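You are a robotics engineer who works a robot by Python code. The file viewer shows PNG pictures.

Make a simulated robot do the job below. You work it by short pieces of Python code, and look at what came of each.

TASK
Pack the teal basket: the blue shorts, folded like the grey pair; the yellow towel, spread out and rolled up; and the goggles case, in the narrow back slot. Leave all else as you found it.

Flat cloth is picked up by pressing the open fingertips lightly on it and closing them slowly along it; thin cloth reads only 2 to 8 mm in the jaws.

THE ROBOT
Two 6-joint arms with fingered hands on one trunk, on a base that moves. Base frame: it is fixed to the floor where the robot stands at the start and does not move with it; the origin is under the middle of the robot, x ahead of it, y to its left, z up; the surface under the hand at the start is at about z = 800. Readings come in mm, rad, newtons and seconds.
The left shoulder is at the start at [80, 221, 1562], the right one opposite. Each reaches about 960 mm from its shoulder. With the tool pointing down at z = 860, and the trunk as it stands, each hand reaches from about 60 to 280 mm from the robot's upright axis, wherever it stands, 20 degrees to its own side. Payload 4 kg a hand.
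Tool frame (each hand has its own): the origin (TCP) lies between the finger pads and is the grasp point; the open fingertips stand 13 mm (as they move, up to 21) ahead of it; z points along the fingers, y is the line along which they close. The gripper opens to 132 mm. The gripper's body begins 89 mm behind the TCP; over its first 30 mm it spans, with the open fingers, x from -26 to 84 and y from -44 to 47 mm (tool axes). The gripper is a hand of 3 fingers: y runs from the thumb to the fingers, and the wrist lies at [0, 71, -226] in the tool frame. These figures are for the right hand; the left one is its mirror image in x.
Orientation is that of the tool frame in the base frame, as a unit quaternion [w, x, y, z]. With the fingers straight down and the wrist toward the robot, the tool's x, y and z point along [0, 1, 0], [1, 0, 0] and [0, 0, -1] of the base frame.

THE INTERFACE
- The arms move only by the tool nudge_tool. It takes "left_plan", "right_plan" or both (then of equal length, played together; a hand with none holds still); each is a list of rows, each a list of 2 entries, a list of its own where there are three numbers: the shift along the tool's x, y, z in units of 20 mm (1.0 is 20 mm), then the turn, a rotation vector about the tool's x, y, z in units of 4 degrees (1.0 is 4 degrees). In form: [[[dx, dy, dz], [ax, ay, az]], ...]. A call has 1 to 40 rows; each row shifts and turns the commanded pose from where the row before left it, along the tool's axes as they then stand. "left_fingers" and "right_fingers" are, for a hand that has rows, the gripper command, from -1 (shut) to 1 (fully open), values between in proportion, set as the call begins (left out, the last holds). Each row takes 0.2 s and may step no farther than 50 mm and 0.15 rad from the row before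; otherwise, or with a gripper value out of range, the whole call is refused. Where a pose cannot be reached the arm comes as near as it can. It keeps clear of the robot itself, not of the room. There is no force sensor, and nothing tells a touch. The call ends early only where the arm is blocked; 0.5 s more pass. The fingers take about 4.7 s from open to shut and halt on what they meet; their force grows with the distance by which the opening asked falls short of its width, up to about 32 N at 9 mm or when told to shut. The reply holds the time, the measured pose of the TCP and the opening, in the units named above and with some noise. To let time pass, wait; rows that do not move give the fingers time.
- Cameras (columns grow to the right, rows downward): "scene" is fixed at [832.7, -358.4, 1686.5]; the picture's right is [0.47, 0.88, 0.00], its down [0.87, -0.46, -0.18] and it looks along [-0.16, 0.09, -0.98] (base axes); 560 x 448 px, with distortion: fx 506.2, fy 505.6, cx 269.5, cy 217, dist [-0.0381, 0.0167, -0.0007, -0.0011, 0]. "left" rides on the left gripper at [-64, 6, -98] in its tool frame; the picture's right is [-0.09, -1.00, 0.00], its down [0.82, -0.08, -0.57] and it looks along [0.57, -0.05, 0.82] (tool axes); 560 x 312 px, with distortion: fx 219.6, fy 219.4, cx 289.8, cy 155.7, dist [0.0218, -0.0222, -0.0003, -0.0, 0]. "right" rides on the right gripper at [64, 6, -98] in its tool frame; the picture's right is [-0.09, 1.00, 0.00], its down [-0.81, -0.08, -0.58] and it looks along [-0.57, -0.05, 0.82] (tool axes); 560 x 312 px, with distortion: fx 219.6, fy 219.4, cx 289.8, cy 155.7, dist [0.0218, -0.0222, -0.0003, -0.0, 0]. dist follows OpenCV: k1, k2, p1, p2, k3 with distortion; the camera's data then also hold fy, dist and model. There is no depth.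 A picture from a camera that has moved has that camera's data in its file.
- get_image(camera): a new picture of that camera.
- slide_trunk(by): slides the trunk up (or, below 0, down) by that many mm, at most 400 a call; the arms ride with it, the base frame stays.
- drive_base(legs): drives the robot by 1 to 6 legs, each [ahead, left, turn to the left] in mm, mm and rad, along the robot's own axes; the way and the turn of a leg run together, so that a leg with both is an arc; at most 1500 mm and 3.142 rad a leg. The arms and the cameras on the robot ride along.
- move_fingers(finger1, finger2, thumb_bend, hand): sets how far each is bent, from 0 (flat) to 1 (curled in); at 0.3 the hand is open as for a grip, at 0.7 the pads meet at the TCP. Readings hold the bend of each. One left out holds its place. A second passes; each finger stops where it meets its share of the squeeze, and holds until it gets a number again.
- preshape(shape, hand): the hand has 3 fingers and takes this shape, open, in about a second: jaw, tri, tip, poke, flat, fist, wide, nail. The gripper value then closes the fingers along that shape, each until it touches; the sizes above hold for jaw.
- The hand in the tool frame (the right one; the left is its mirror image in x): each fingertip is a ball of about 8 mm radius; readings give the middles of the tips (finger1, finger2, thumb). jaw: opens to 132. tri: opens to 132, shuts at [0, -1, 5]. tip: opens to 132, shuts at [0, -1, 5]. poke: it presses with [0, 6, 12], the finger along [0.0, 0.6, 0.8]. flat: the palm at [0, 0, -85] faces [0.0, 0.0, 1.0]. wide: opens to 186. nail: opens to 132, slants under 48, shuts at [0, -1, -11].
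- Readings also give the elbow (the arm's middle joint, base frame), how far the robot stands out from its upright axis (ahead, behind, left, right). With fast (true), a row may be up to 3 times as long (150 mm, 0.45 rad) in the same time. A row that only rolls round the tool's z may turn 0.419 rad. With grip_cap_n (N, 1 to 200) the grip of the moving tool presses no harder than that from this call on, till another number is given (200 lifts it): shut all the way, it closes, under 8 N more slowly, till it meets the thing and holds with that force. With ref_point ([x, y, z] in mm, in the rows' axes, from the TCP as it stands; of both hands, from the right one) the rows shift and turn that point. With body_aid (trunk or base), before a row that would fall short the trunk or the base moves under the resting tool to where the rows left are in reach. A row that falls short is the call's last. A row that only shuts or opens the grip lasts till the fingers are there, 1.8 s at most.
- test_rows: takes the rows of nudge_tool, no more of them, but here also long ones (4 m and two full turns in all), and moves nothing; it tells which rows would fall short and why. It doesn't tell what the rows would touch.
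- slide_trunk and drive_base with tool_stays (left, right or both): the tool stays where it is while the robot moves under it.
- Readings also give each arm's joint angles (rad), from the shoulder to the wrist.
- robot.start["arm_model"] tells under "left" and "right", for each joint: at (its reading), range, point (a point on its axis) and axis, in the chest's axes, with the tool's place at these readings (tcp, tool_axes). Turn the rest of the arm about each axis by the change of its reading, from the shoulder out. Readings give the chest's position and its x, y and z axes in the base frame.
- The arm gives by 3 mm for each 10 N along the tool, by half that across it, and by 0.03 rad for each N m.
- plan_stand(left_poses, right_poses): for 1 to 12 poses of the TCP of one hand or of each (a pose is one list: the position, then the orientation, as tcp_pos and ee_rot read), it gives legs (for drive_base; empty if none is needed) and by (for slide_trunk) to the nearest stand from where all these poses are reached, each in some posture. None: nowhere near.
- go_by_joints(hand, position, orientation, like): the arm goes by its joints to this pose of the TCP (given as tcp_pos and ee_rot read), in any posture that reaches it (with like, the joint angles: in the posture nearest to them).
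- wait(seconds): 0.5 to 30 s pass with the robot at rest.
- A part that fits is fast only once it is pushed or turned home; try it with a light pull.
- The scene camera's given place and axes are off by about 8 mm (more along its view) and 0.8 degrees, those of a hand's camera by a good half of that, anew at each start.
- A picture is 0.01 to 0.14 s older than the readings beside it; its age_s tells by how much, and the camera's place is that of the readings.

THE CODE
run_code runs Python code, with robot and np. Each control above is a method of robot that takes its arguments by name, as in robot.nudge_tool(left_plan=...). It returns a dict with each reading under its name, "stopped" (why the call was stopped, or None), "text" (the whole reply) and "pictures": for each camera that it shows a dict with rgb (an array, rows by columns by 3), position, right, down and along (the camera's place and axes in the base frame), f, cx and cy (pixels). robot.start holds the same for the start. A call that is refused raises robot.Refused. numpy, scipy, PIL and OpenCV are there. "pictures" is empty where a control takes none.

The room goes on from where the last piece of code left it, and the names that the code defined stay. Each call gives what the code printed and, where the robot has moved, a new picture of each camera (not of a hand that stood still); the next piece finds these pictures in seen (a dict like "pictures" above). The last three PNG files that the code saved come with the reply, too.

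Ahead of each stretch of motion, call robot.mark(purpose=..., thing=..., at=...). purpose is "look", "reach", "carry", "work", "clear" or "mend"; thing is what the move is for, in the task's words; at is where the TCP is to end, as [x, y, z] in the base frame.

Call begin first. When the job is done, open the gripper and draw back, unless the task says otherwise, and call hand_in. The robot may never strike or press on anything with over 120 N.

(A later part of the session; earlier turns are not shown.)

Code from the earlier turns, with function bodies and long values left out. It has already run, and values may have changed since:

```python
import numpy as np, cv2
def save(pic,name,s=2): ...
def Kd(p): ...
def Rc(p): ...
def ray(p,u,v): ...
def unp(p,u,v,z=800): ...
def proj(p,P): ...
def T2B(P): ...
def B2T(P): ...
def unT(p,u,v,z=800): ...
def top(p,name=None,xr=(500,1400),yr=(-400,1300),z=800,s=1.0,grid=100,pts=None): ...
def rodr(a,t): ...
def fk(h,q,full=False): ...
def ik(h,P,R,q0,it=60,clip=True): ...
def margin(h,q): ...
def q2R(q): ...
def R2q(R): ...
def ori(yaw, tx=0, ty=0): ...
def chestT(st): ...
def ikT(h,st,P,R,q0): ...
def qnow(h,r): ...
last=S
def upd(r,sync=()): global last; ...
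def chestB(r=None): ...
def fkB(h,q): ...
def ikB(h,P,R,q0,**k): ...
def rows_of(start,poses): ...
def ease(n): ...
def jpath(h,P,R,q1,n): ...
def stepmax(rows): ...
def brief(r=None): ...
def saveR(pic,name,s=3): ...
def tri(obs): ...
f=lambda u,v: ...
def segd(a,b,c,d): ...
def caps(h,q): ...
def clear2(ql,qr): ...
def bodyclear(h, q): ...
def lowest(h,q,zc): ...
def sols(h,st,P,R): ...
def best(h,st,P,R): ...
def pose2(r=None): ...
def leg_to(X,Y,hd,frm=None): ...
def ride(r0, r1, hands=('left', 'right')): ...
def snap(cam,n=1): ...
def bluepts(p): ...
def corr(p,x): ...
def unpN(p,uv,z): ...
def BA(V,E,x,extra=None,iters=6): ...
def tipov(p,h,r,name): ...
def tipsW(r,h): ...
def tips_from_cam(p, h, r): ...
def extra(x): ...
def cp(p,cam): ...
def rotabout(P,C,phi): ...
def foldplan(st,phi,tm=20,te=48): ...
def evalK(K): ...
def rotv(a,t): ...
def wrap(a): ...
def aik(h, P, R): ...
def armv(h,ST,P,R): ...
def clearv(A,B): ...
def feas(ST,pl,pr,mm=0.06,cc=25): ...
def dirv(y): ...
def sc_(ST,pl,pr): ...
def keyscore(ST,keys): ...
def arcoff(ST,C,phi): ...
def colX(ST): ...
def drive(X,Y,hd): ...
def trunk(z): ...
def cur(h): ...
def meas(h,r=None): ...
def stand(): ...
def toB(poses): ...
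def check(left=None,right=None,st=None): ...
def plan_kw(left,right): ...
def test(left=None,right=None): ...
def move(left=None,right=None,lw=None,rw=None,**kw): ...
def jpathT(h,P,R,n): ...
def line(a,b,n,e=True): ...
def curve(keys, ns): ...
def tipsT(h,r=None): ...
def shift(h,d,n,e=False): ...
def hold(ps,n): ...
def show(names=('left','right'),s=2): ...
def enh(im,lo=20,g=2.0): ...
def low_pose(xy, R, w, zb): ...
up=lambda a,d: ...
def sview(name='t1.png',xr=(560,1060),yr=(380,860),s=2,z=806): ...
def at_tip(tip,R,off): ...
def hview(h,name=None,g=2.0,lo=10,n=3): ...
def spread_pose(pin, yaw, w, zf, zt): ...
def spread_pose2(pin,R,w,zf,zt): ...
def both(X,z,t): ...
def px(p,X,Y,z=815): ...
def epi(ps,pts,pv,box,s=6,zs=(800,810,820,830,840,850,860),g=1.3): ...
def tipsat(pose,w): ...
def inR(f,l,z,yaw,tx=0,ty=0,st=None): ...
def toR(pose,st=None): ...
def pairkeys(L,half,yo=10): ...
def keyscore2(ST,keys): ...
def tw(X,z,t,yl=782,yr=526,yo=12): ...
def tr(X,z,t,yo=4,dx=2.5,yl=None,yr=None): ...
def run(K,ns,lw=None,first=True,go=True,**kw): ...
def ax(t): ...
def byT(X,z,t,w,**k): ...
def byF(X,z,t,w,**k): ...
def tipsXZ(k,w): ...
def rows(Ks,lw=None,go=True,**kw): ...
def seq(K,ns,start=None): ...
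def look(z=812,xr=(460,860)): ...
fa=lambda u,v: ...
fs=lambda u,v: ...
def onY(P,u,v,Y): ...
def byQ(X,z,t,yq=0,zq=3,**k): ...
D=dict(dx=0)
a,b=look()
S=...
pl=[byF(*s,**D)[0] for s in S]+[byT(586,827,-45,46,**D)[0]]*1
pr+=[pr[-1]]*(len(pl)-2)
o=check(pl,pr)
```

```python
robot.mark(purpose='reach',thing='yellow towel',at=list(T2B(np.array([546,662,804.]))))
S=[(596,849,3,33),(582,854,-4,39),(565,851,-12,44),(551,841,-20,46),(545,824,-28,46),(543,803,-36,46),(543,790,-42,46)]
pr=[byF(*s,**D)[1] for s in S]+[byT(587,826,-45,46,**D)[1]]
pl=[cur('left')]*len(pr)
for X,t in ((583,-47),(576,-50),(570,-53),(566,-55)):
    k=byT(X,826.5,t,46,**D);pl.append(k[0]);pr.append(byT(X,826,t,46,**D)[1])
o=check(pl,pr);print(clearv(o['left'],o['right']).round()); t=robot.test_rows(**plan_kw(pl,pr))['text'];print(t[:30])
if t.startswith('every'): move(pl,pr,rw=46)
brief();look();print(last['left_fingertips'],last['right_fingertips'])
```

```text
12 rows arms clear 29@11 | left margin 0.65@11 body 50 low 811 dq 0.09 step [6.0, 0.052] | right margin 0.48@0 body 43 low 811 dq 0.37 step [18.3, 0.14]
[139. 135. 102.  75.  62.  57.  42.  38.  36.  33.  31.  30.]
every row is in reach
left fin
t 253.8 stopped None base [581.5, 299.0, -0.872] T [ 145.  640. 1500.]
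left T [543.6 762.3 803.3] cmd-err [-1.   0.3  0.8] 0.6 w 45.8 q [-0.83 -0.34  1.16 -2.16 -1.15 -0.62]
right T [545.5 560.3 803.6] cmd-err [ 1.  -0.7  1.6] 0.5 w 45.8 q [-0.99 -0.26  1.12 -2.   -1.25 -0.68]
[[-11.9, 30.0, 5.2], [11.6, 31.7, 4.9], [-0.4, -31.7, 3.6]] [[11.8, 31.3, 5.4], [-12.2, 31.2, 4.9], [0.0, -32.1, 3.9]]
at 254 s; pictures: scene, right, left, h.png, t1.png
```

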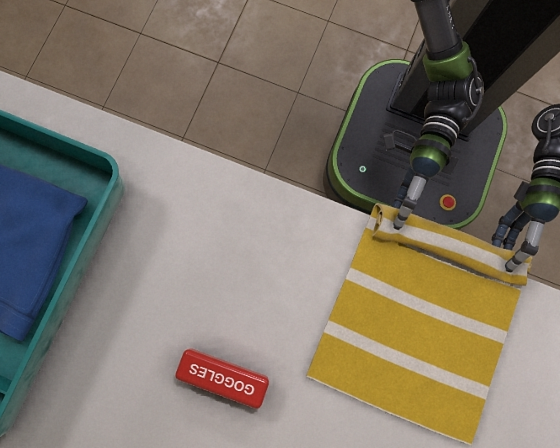

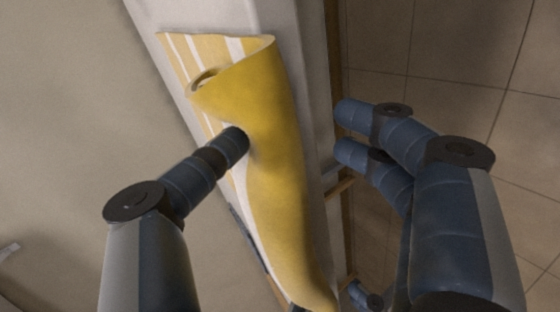

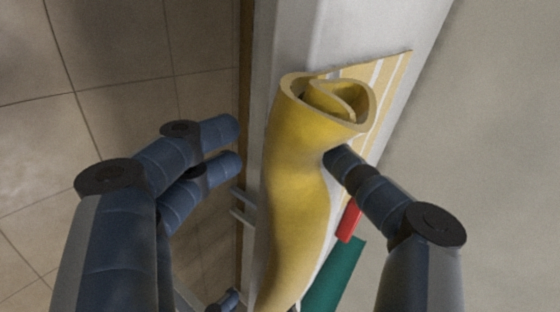

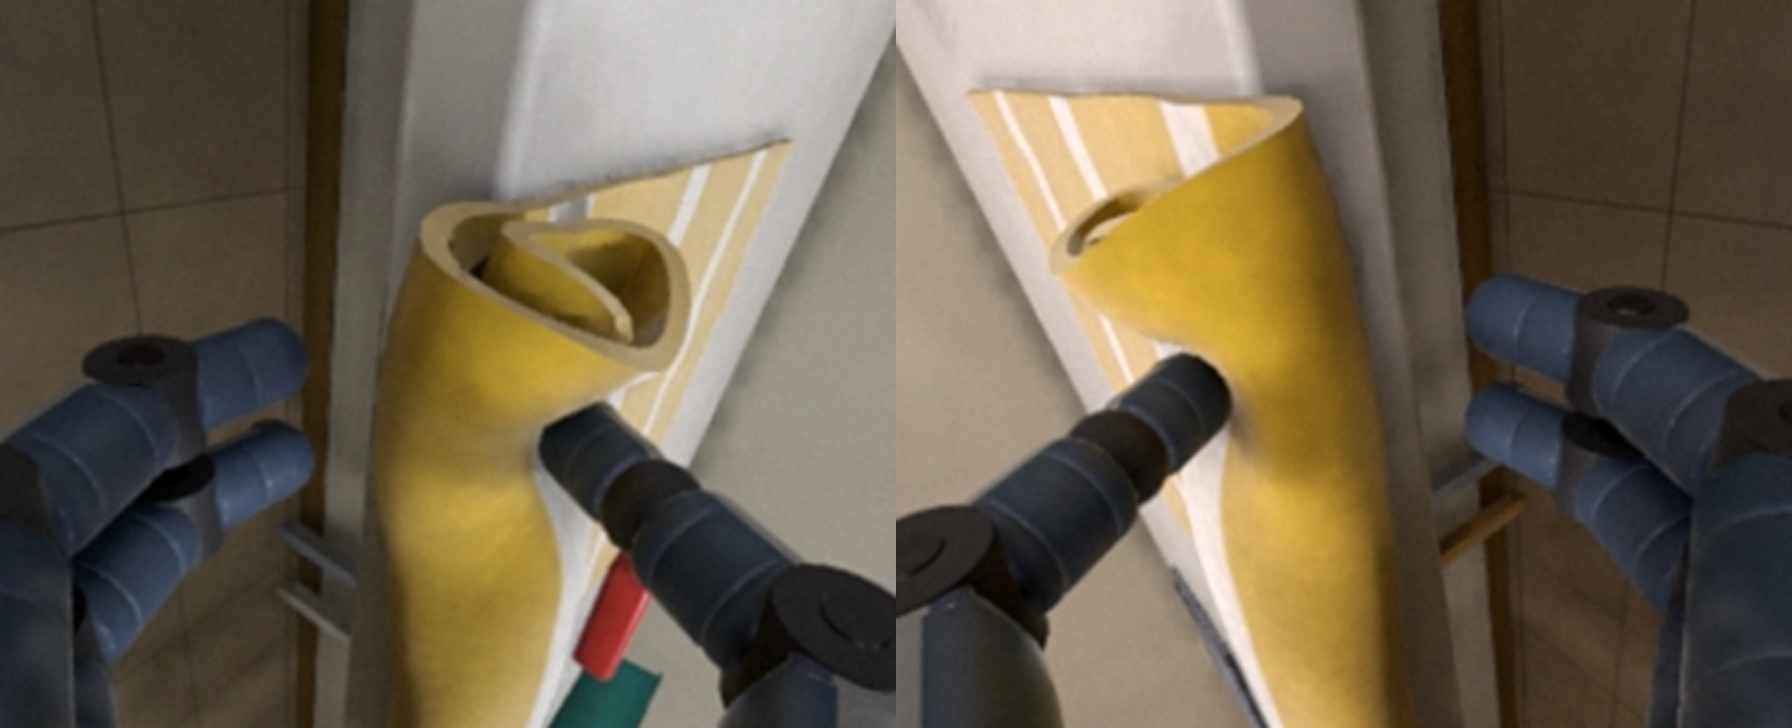

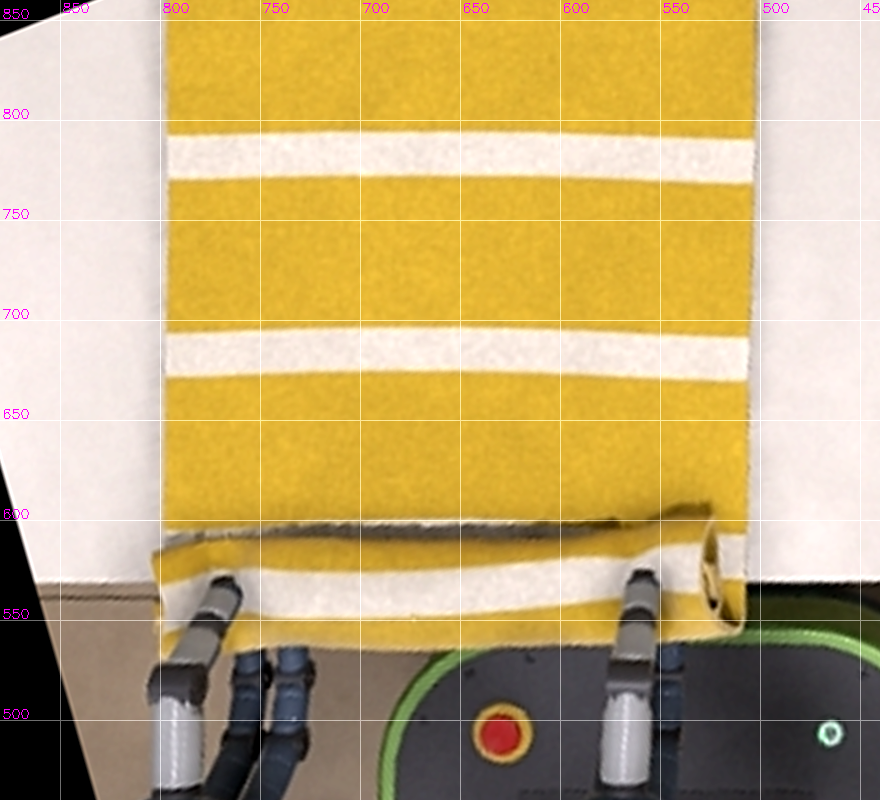

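```python
Ks=[byT(566,826.5,-55,w,**D) for w in (43,39,35,31,28,25,24,24)]
rows(Ks,lw=0,grip_cap_n=12)
brief();look();print(last['left_fingertips'],last['right_fingertips']);print(tipsT('left').round(),tipsT('right').round())
```

```text
8 rows arms clear 29@0 | left margin 0.66@0 body 50 low 813 dq 0.03 step [2.0, 0.0] | right margin 0.60@0 body 43 low 813 dq 0.01 step [2.0, 0.0]
t 256.7 stopped None base [581.5, 299.0, -0.872] T [ 145.  640. 1500.]
left T [551.1 762.5 811.4] cmd-err [ 0.3  0.5 -0.1] 0.5 w 13.9 q [-0.79 -0.35  1.2  -2.18 -1.1  -0.63]
right T [552.3 560.6 812.7] cmd-err [ 1.4 -0.4  1.2] 0.4 w 14.8 q [-0.96 -0.27  1.17 -2.   -1.21 -0.71]
[[-12.3, 1.4, 4.4], [12.1, 0.7, 5.7], [0.9, -25.9, 4.7]] [[12.1, -0.7, 4.3], [-12.3, -0.3, 4.3], [0.4, -25.4, 2.8]]
[[554. 775. 807.]
 [556. 750. 808.]
 [570. 763. 830.]] [[556. 548. 810.]
 [557. 573. 812.]
 [569. 558. 832.]]
at 257 s; pictures: scene, right, left, h.png, t1.png
```

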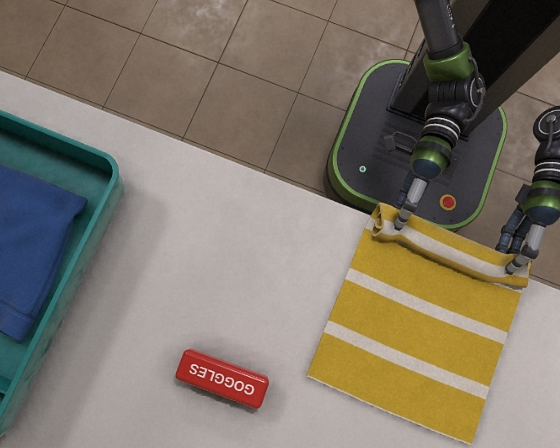

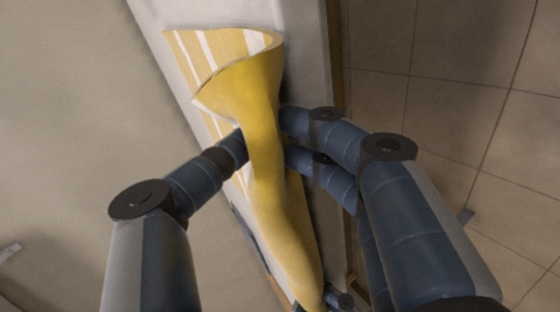

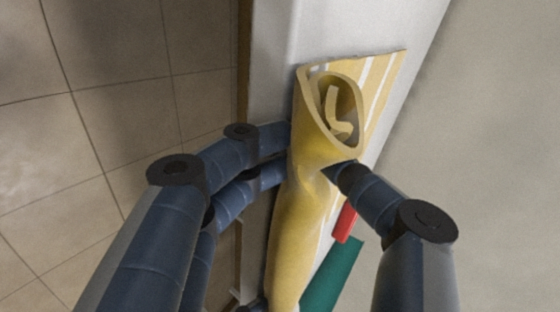

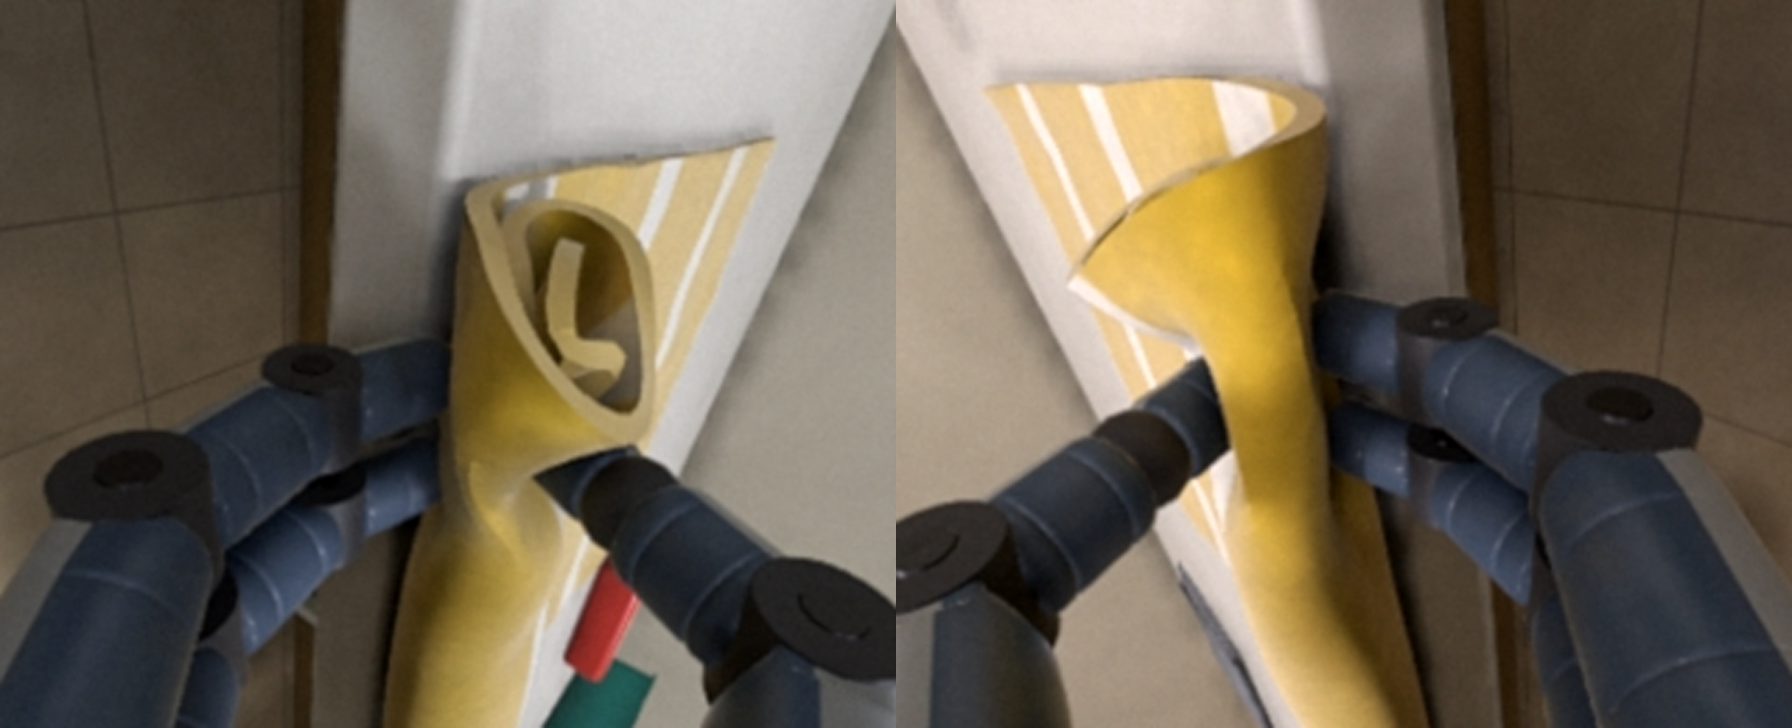

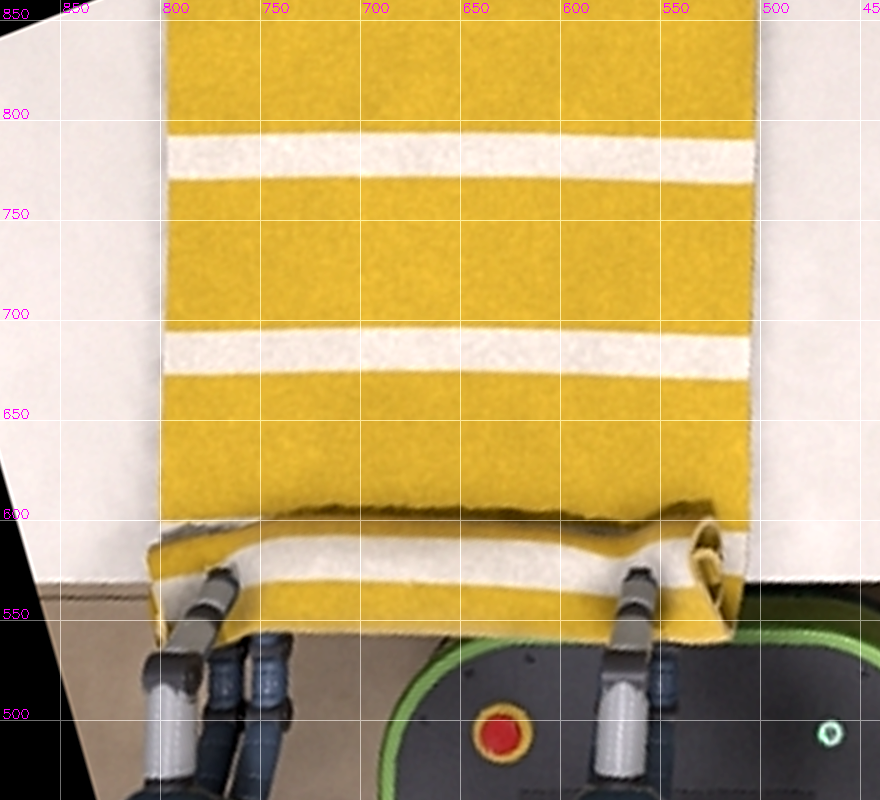

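```python
robot.mark(purpose='work',thing='yellow towel',at=list(T2B(np.array([585,662,838.]))))
D=dict(dx=0.5)
W=33
K=[byT(558,834,-28,W,**D),byT(552,837,0,W,**D),byT(563,839,21,W,**D),byT(583,833,33,W,**D),byT(600,821,39,W,**D)]
for k in K: print(k[0][0].round())
run(K,[4,4,3,2,3])
brief();look();print(tipsT('left').round(),tipsT('right').round())
```

```text
[534. 762. 825.]
[527. 762. 841.]
[541. 762. 852.]
[564. 762. 850.]
[583. 762. 840.]
16 rows arms clear 17@15 | left margin 0.12@15 body 53 low 850 dq 0.35 step [12.0, 0.122] | right margin 0.27@15 body 47 low 850 dq 0.25 step [12.0, 0.122]
t 260.7 stopped None base [581.5, 299.0, -0.872] T [ 147.  640. 1500.]
left T [583.7 762.7 840.5] cmd-err [0.6 0.7 0.5] 0.7 w 11.2 q [-0.22  0.22  1.23 -0.03 -1.42 -2.88]
right T [582.9 560.5 841.7] cmd-err [ 0.8 -0.5  1.7] 0.4 w 9.9 q [-0.32  0.26  1.17 -0.06 -1.43 -2.74]
[[576. 775. 839.]
 [577. 751. 837.]
 [600. 764. 826.]] [[576. 548. 839.]
 [579. 573. 838.]
 [598. 559. 826.]]
at 261 s; pictures: scene, right, left, h.png, t1.png
```

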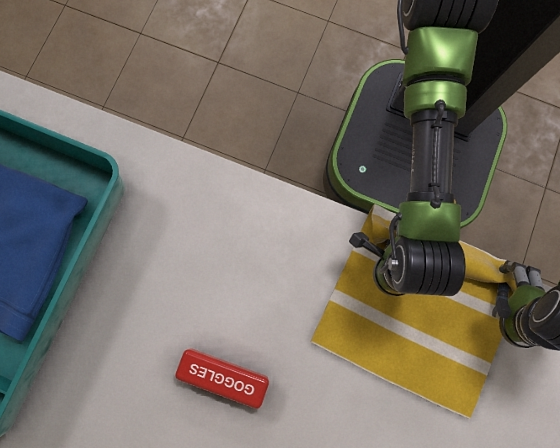

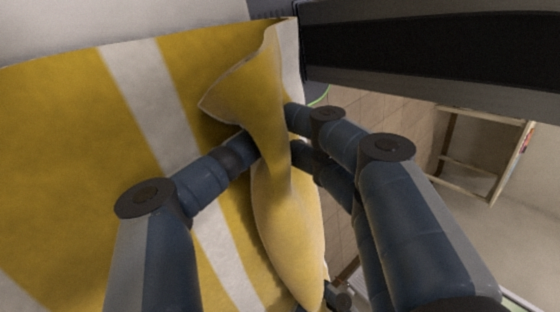

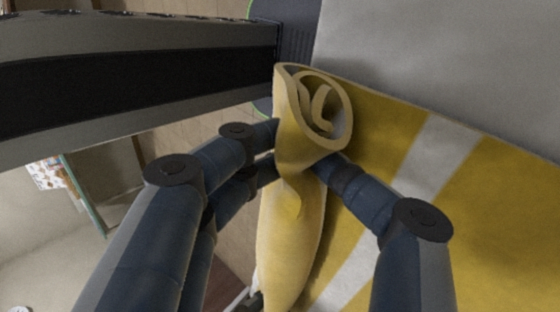

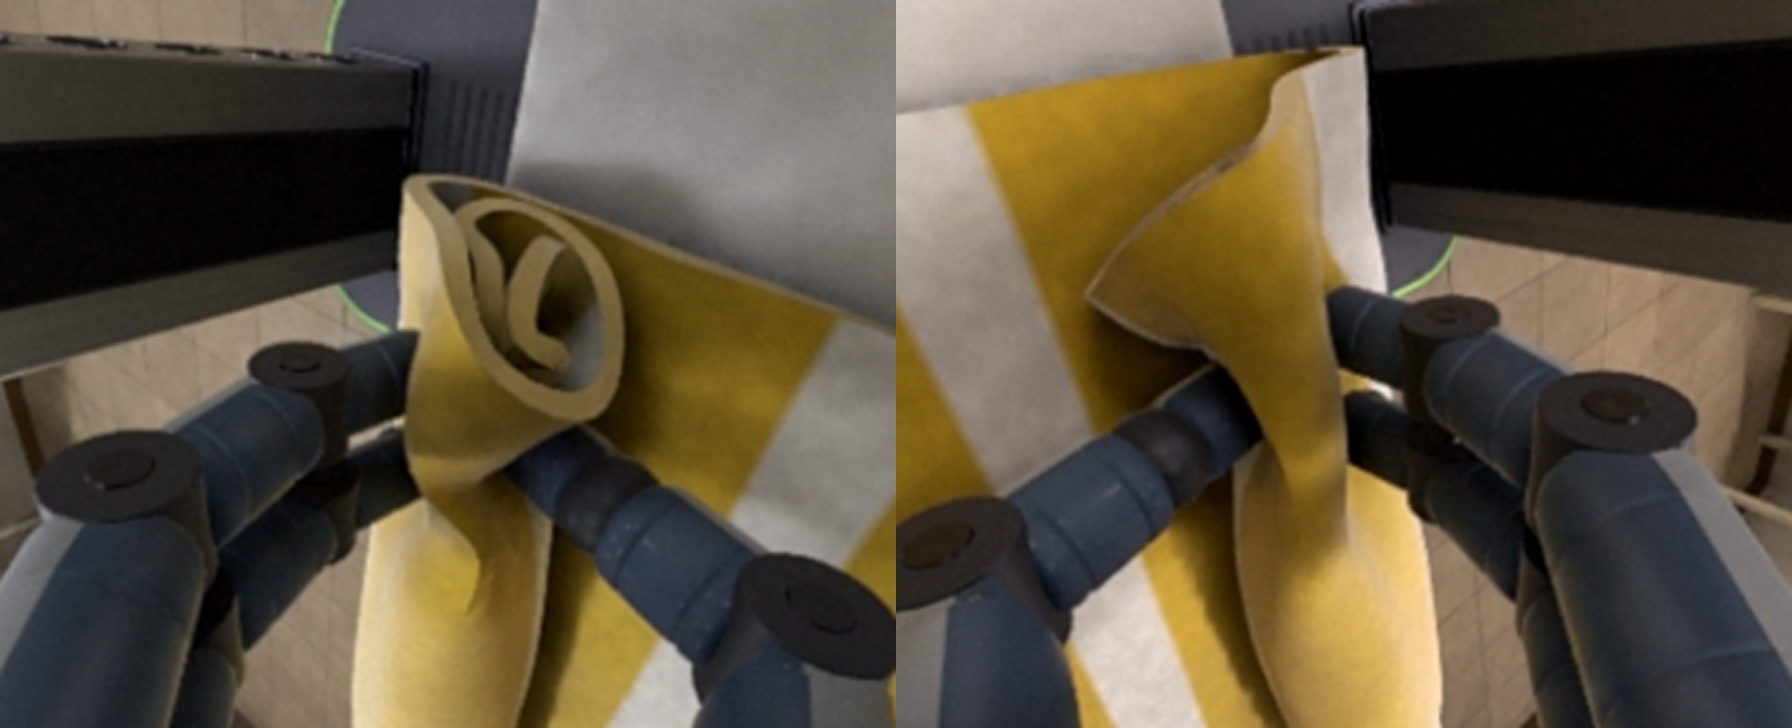

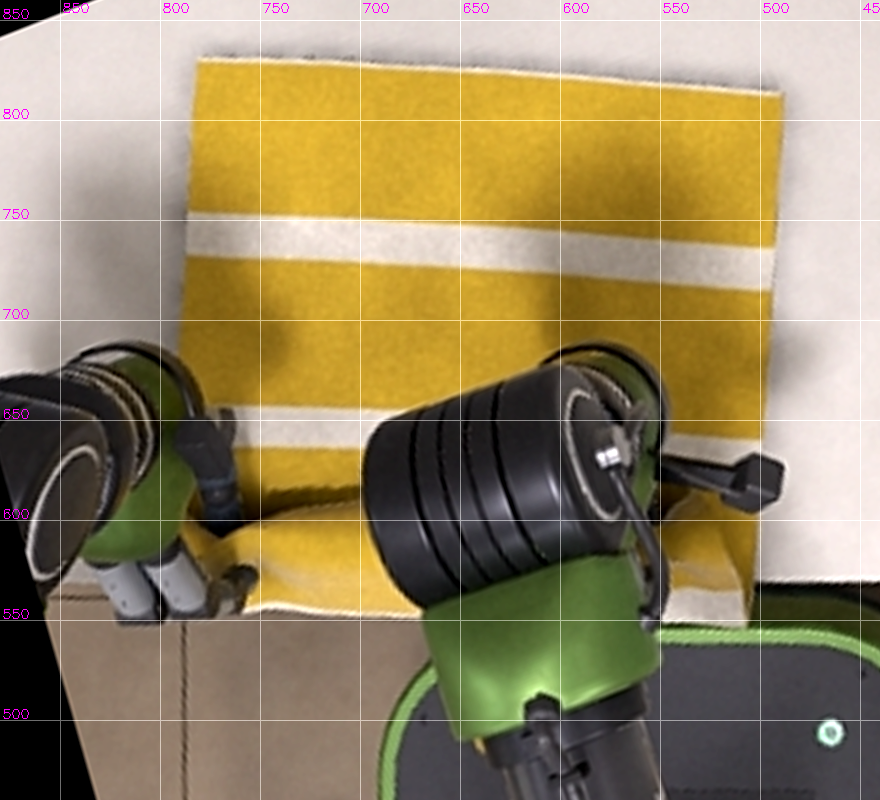

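```python
robot.mark(purpose='work',thing='yellow towel',at=list(T2B(np.array([618,662,843.]))))
S=[(579,838.5,34,4.4),(582,839,29,7.8),(586,839.5,23,11.2),(590,840.5,17,14.6),(593,841.5,12,18),(595,842,9,21.4),(597,842.5,8,25)]
Ks=[byQ(X,z,t,yq=y,zq=4.6,dx=1) for X,z,t,y in S]
for k in Ks: print(k[0][0].round(),tipsXZ(k,36)[1])
rows(Ks,lw=40)
brief();look();print(tipsT('left').round(),tipsT('right').round())
```

```text
[586. 762. 840.] [605.0, 822.0]
[592. 762. 839.] [613.0, 823.0]
[599. 762. 839.] [621.0, 825.0]
[606. 762. 841.] [630.0, 829.0]
[613. 762. 842.] [637.0, 833.0]
[618. 762. 843.] [643.0, 835.0]
[623. 762. 844.] [649.0, 836.0]
7 rows arms clear 18@0 | left margin 0.13@0 body 66 low 1004 dq 0.08 step [7.3, 0.105] | right margin 0.29@0 body 64 low 1004 dq 0.08 step [7.3, 0.105]
t 262.8 stopped None base [581.5, 299.0, -0.872] T [ 147.  640. 1500.]
left T [623.9 762.5 843.8] cmd-err [0.5 0.5 0.2] 0.4 w 40.9 q [-0.27 -0.02  1.56 -0.19 -1.02 -2.77]
right T [623.3 560.7 844.7] cmd-err [ 1.9 -0.3  1.1] 0.3 w 40.5 q [-0.39  0.03  1.52 -0.3  -1.06 -2.58]
[[595. 773. 843.]
 [595. 750. 843.]
 [652. 763. 836.]] [[593. 551. 844.]
 [596. 575. 844.]
 [651. 558. 837.]]
at 263 s; pictures: scene, right, left, h.png, t1.png
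```

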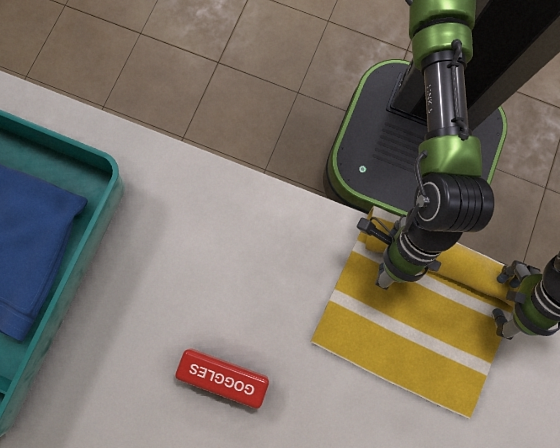

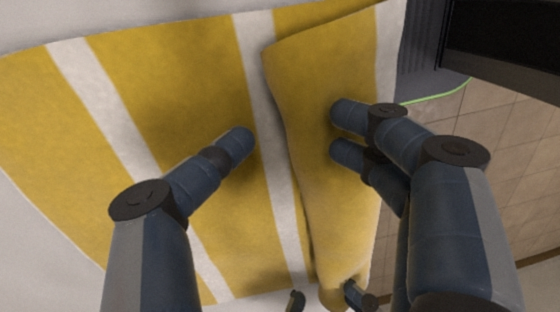

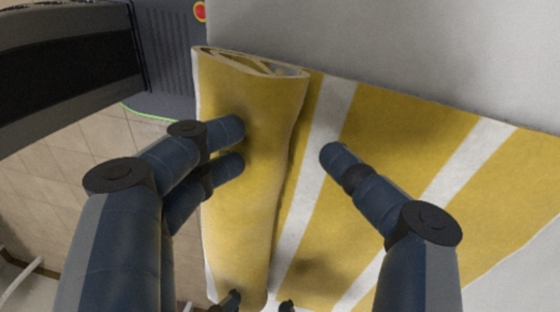

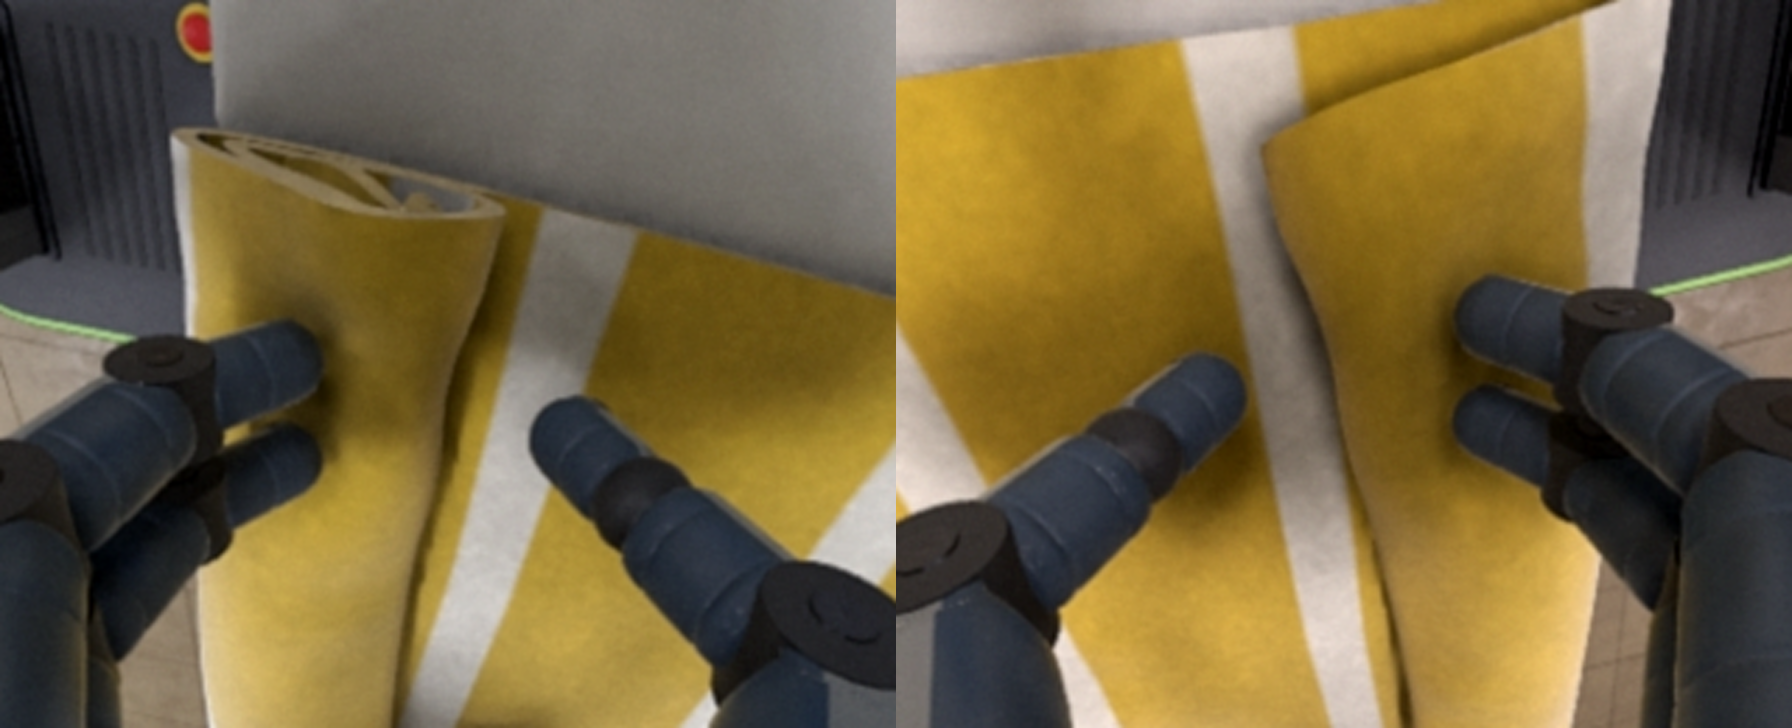

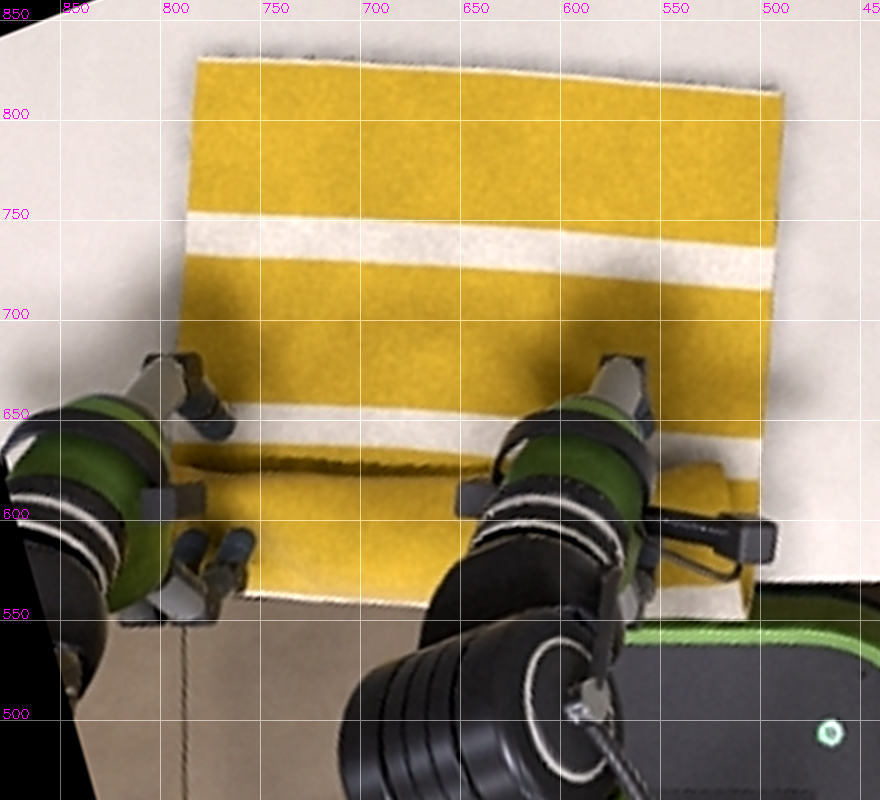

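```python
robot.mark(purpose='work',thing='yellow towel',at=list(T2B(np.array([628,662,832.]))))
def gest(Xf,zf,zt,w):
    t=np.degrees(np.arcsin((zf-zt)/(17+w))); return byF(Xf,zf,t,w,dx=0),t
Ks=[byF(595,842,t,40,dx=0) for t in (14,21,27,31.5,33.5)]
print(tipsXZ(Ks[-1],40))
rows(Ks);brief();print(tipsT('left').round(1),tipsT('right').round(1))
pl=[gest(595,842,810.8,w)[0][0] for w in (43,46,46,46,46)]
pr=[gest(595,842,810.3,w)[0][1] for w in (45,50.5,56,59,59)]
check(pl,pr);move(pl,pr,lw=46,rw=59)
brief();look();print(tipsT('left').round(1),tipsT('right').round(1))
```

```text
([595.0, 842.0], [643.0, 811.0])
5 rows arms clear 17@4 | left margin 0.12@4 body 79 low 995 dq 0.11 step [3.9, 0.122] | right margin 0.27@4 body 79 low 995 dq 0.11 step [4.3, 0.122]
t 264.4 stopped None base [581.5, 299.0, -0.872] T [ 148.  640. 1500.]
left T [621.3 763.  831.5] cmd-err [0.4 1.  1.1] 0.6 w 40.5 q [-0.22  0.27  1.16 -0.05 -1.31 -2.88]
right T [622.6 560.4 832.1] cmd-err [ 1.7 -0.6  1.7] 0.3 w 40.1 q [-0.31  0.32  1.08 -0.09 -1.31 -2.74]
[[594.8 773.6 843.1]
 [595.8 749.8 842.2]
 [643.6 763.4 812.5]] [[595.2 551.  844.5]
 [597.3 574.5 843.3]
 [644.8 557.6 813.3]]
5 rows arms clear 17@0 | left margin 0.13@0 body 131 low 998 dq 0.03 step [1.7, 0.038] | right margin 0.28@0 body 120 low 998 dq 0.05 step [3.0, 0.048]
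t 266.0 stopped None base [581.5, 299.0, -0.872] T [ 147.  640. 1500.]
left T [625.4 762.5 831.8] cmd-err [1.2 0.5 1.2] 0.4 w 46.2 q [-0.22  0.24  1.21 -0.06 -1.27 -2.87]
right T [632.2 560.7 832.3] cmd-err [ 1.2 -0.3  1.8] 0.4 w 55.5 q [-0.33  0.23  1.23 -0.15 -1.22 -2.7 ]
[[596.5 773.5 842.9]
 [595.6 749.5 842.8]
 [651.  763.9 812.5]] [[598.3 552.2 842.3]
 [600.4 576.  841.5]
 [665.8 557.3 813.4]]
at 266 s; pictures: scene, right, left, h.png, t1.png
```

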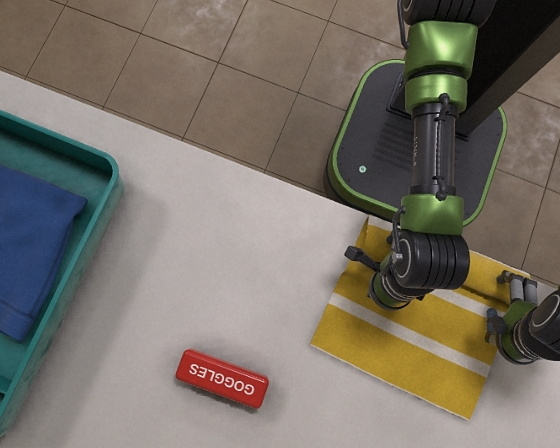

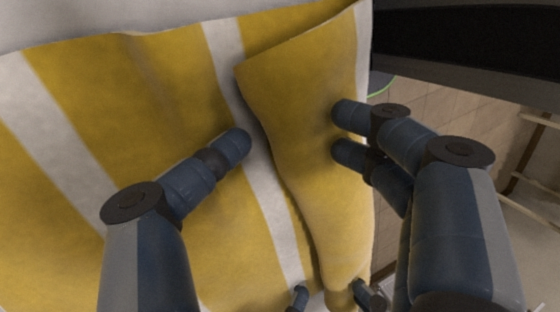

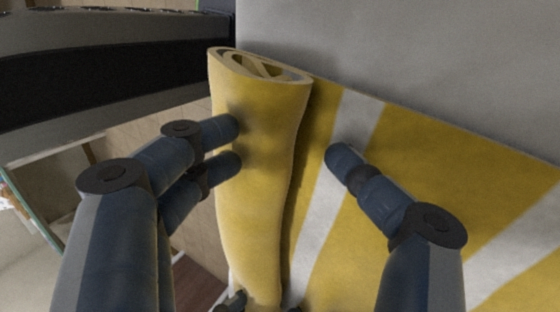

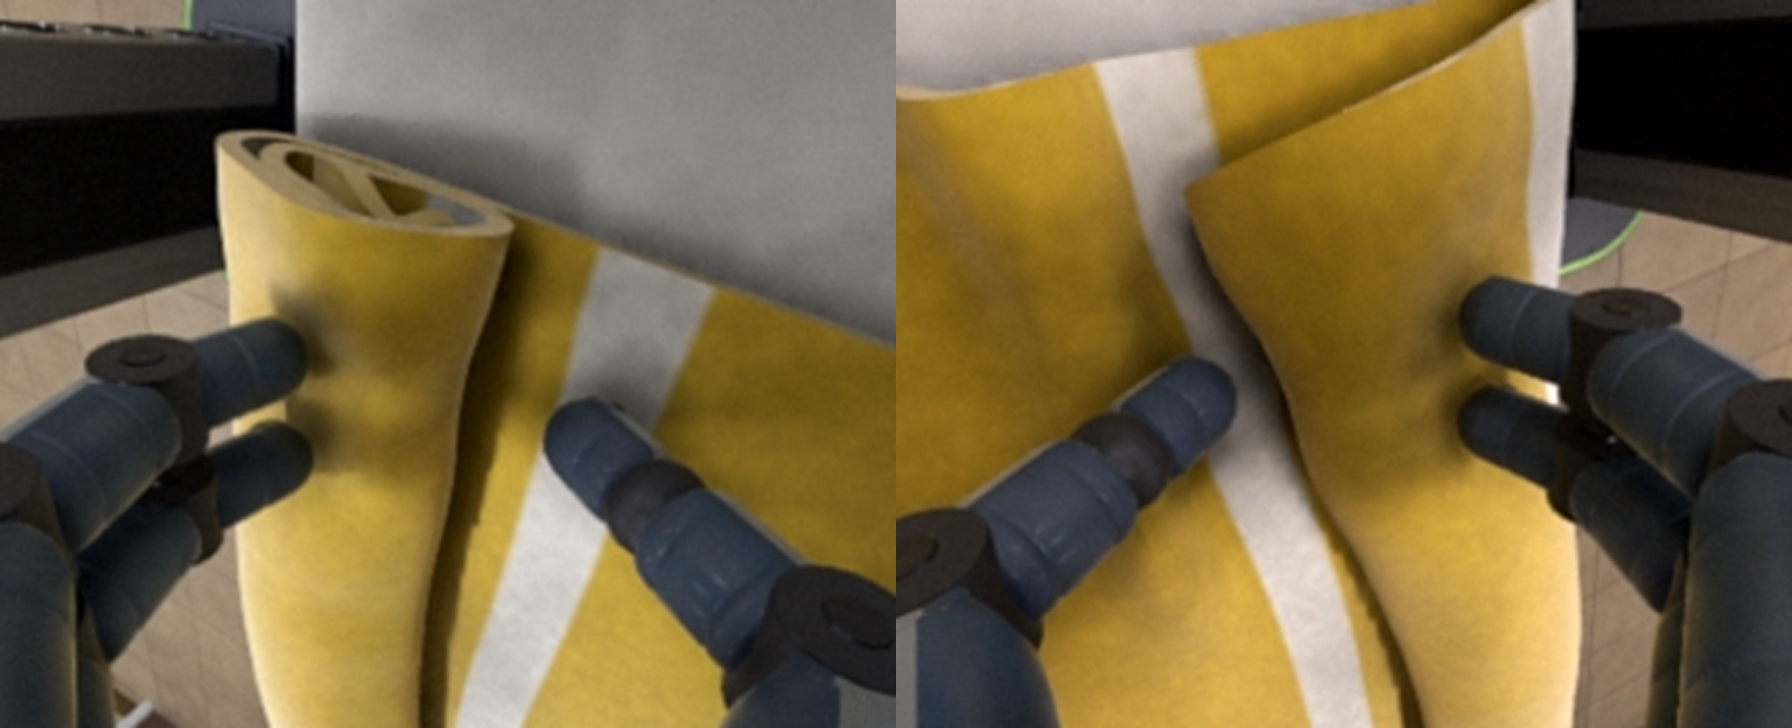

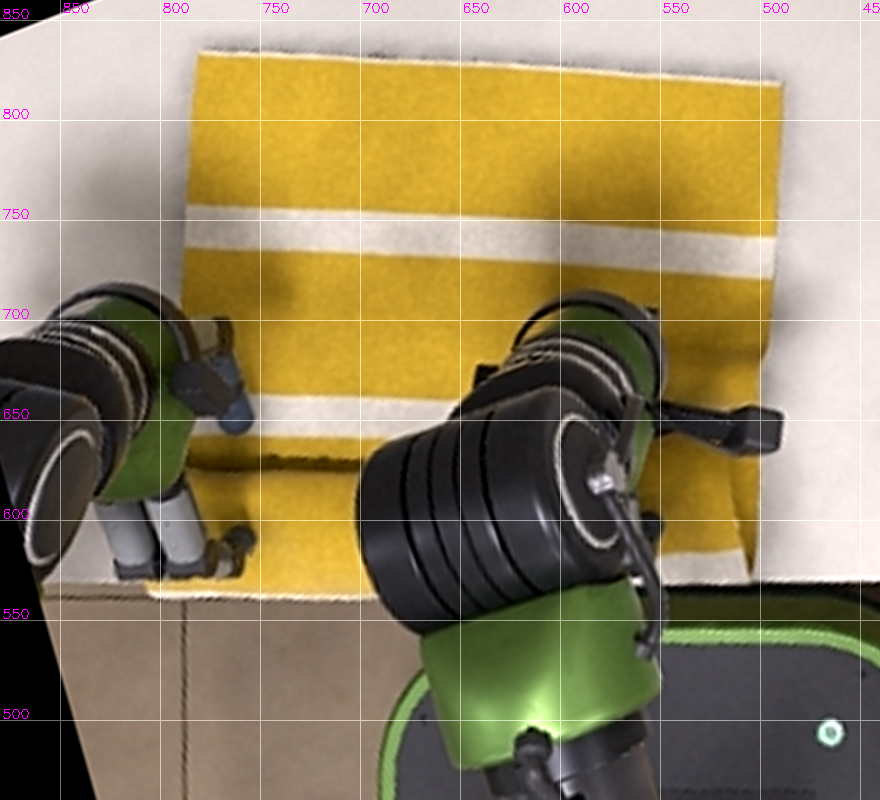

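```python
robot.mark(purpose='reach',thing='yellow towel',at=list(T2B(np.array([545,662,805.]))))
D=dict(dx=0)
SL=[(595,847,23,46),(593,854,15,46),(586,859,7,46),(574,860,-1,46),(561,855,-9,46),(550,844,-17,46),(545,827,-25,46),(544,808,-32,46),(544,794,-38,46)]
pl=[byF(*s,**D)[0] for s in SL]+[byT(592,828,-42,46,**D)[0]]
# right keeps its fingers on the roll, its thumb coming off the tail
pr=[byF(599,842,t,w,**D)[1] for t,w in ((20,53),(14,48),(9,46))];pr+=[pr[-1]]*(len(pl)-len(pr))
SR=[(598,853,2,46),(586,859,-4,46),(570,857,-10,46),(556,847,-16,46),(550,830,-22,46),(549,812,-28,46),(549,800,-32,46)]
p2=[byF(*s,**D)[1] for s in SR]+[byT(601,827.5,-35,46,**D)[1]]
pr+=p2;pl+=[pl[-1]]*len(p2)
for f in (0.12,0.35,0.6,0.85,1):
    pl.append(byT(592-26*f,828,-42-13*f,46,**D)[0]);pr.append(byT(601-35*f,827.5,-35-20*f,46,**D)[1])
for p in pl[5:11]: print(tipsat(p,46)[[0,2]][:,[0,2]].round().tolist())
o=check(pl,pr);print(clearv(o['left'],o['right']).round()); t=robot.test_rows(**plan_kw(pl,pr))['text'];print(t[:30])
n=18
if t.startswith('every'): move(pl[:n],pr[:n],lw=46,rw=46)
brief();look();print(tipsT('left').round(1),tipsT('right').round(1))
```

```text
[[551.0, 844.0], [610.0, 863.0]]
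[[546.0, 827.0], [602.0, 854.0]]
[[544.0, 808.0], [597.0, 842.0]]
[[544.0, 794.0], [593.0, 833.0]]
[[546.0, 786.0], [592.0, 828.0]]
[[546.0, 786.0], [592.0, 828.0]]
23 rows arms clear 18@0 | left margin 0.15@0 body 50 low 813 dq 0.46 step [16.3, 0.14] | right margin 0.33@0 body 43 low 813 dq 0.30 step [16.9, 0.122]
[ 19.  20.  23.  36.  61.  88. 105. 123. 137. 138. 140. 128. 101.  76.
  62.  59.  60.  53.  48.  41.  36.  32.  30.]
every row is in reach
left fin
t 270.7 stopped None base [581.5, 299.0, -0.872] T [ 145.  640. 1500.]
left T [566.4 762.1 809.8] cmd-err [0.8 0.1 0.4] 0.5 w 45.8 q [-0.64 -0.38  1.41 -2.   -0.74 -0.87]
right T [573.9 560.5 813.8] cmd-err [ 1.2 -0.5  1.5] 0.7 w 46.9 q [-0.74 -0.31  1.46 -1.64 -0.76 -1.17]
[[546.8 772.8 785.7]
 [546.9 748.9 785. ]
 [592.7 763.8 828.1]] [[551.1 551.  791.4]
 [554.1 575.1 792.5]
 [602.6 557.9 829.1]]
at 271 s; pictures: scene, right, left, h.png, t1.png
```

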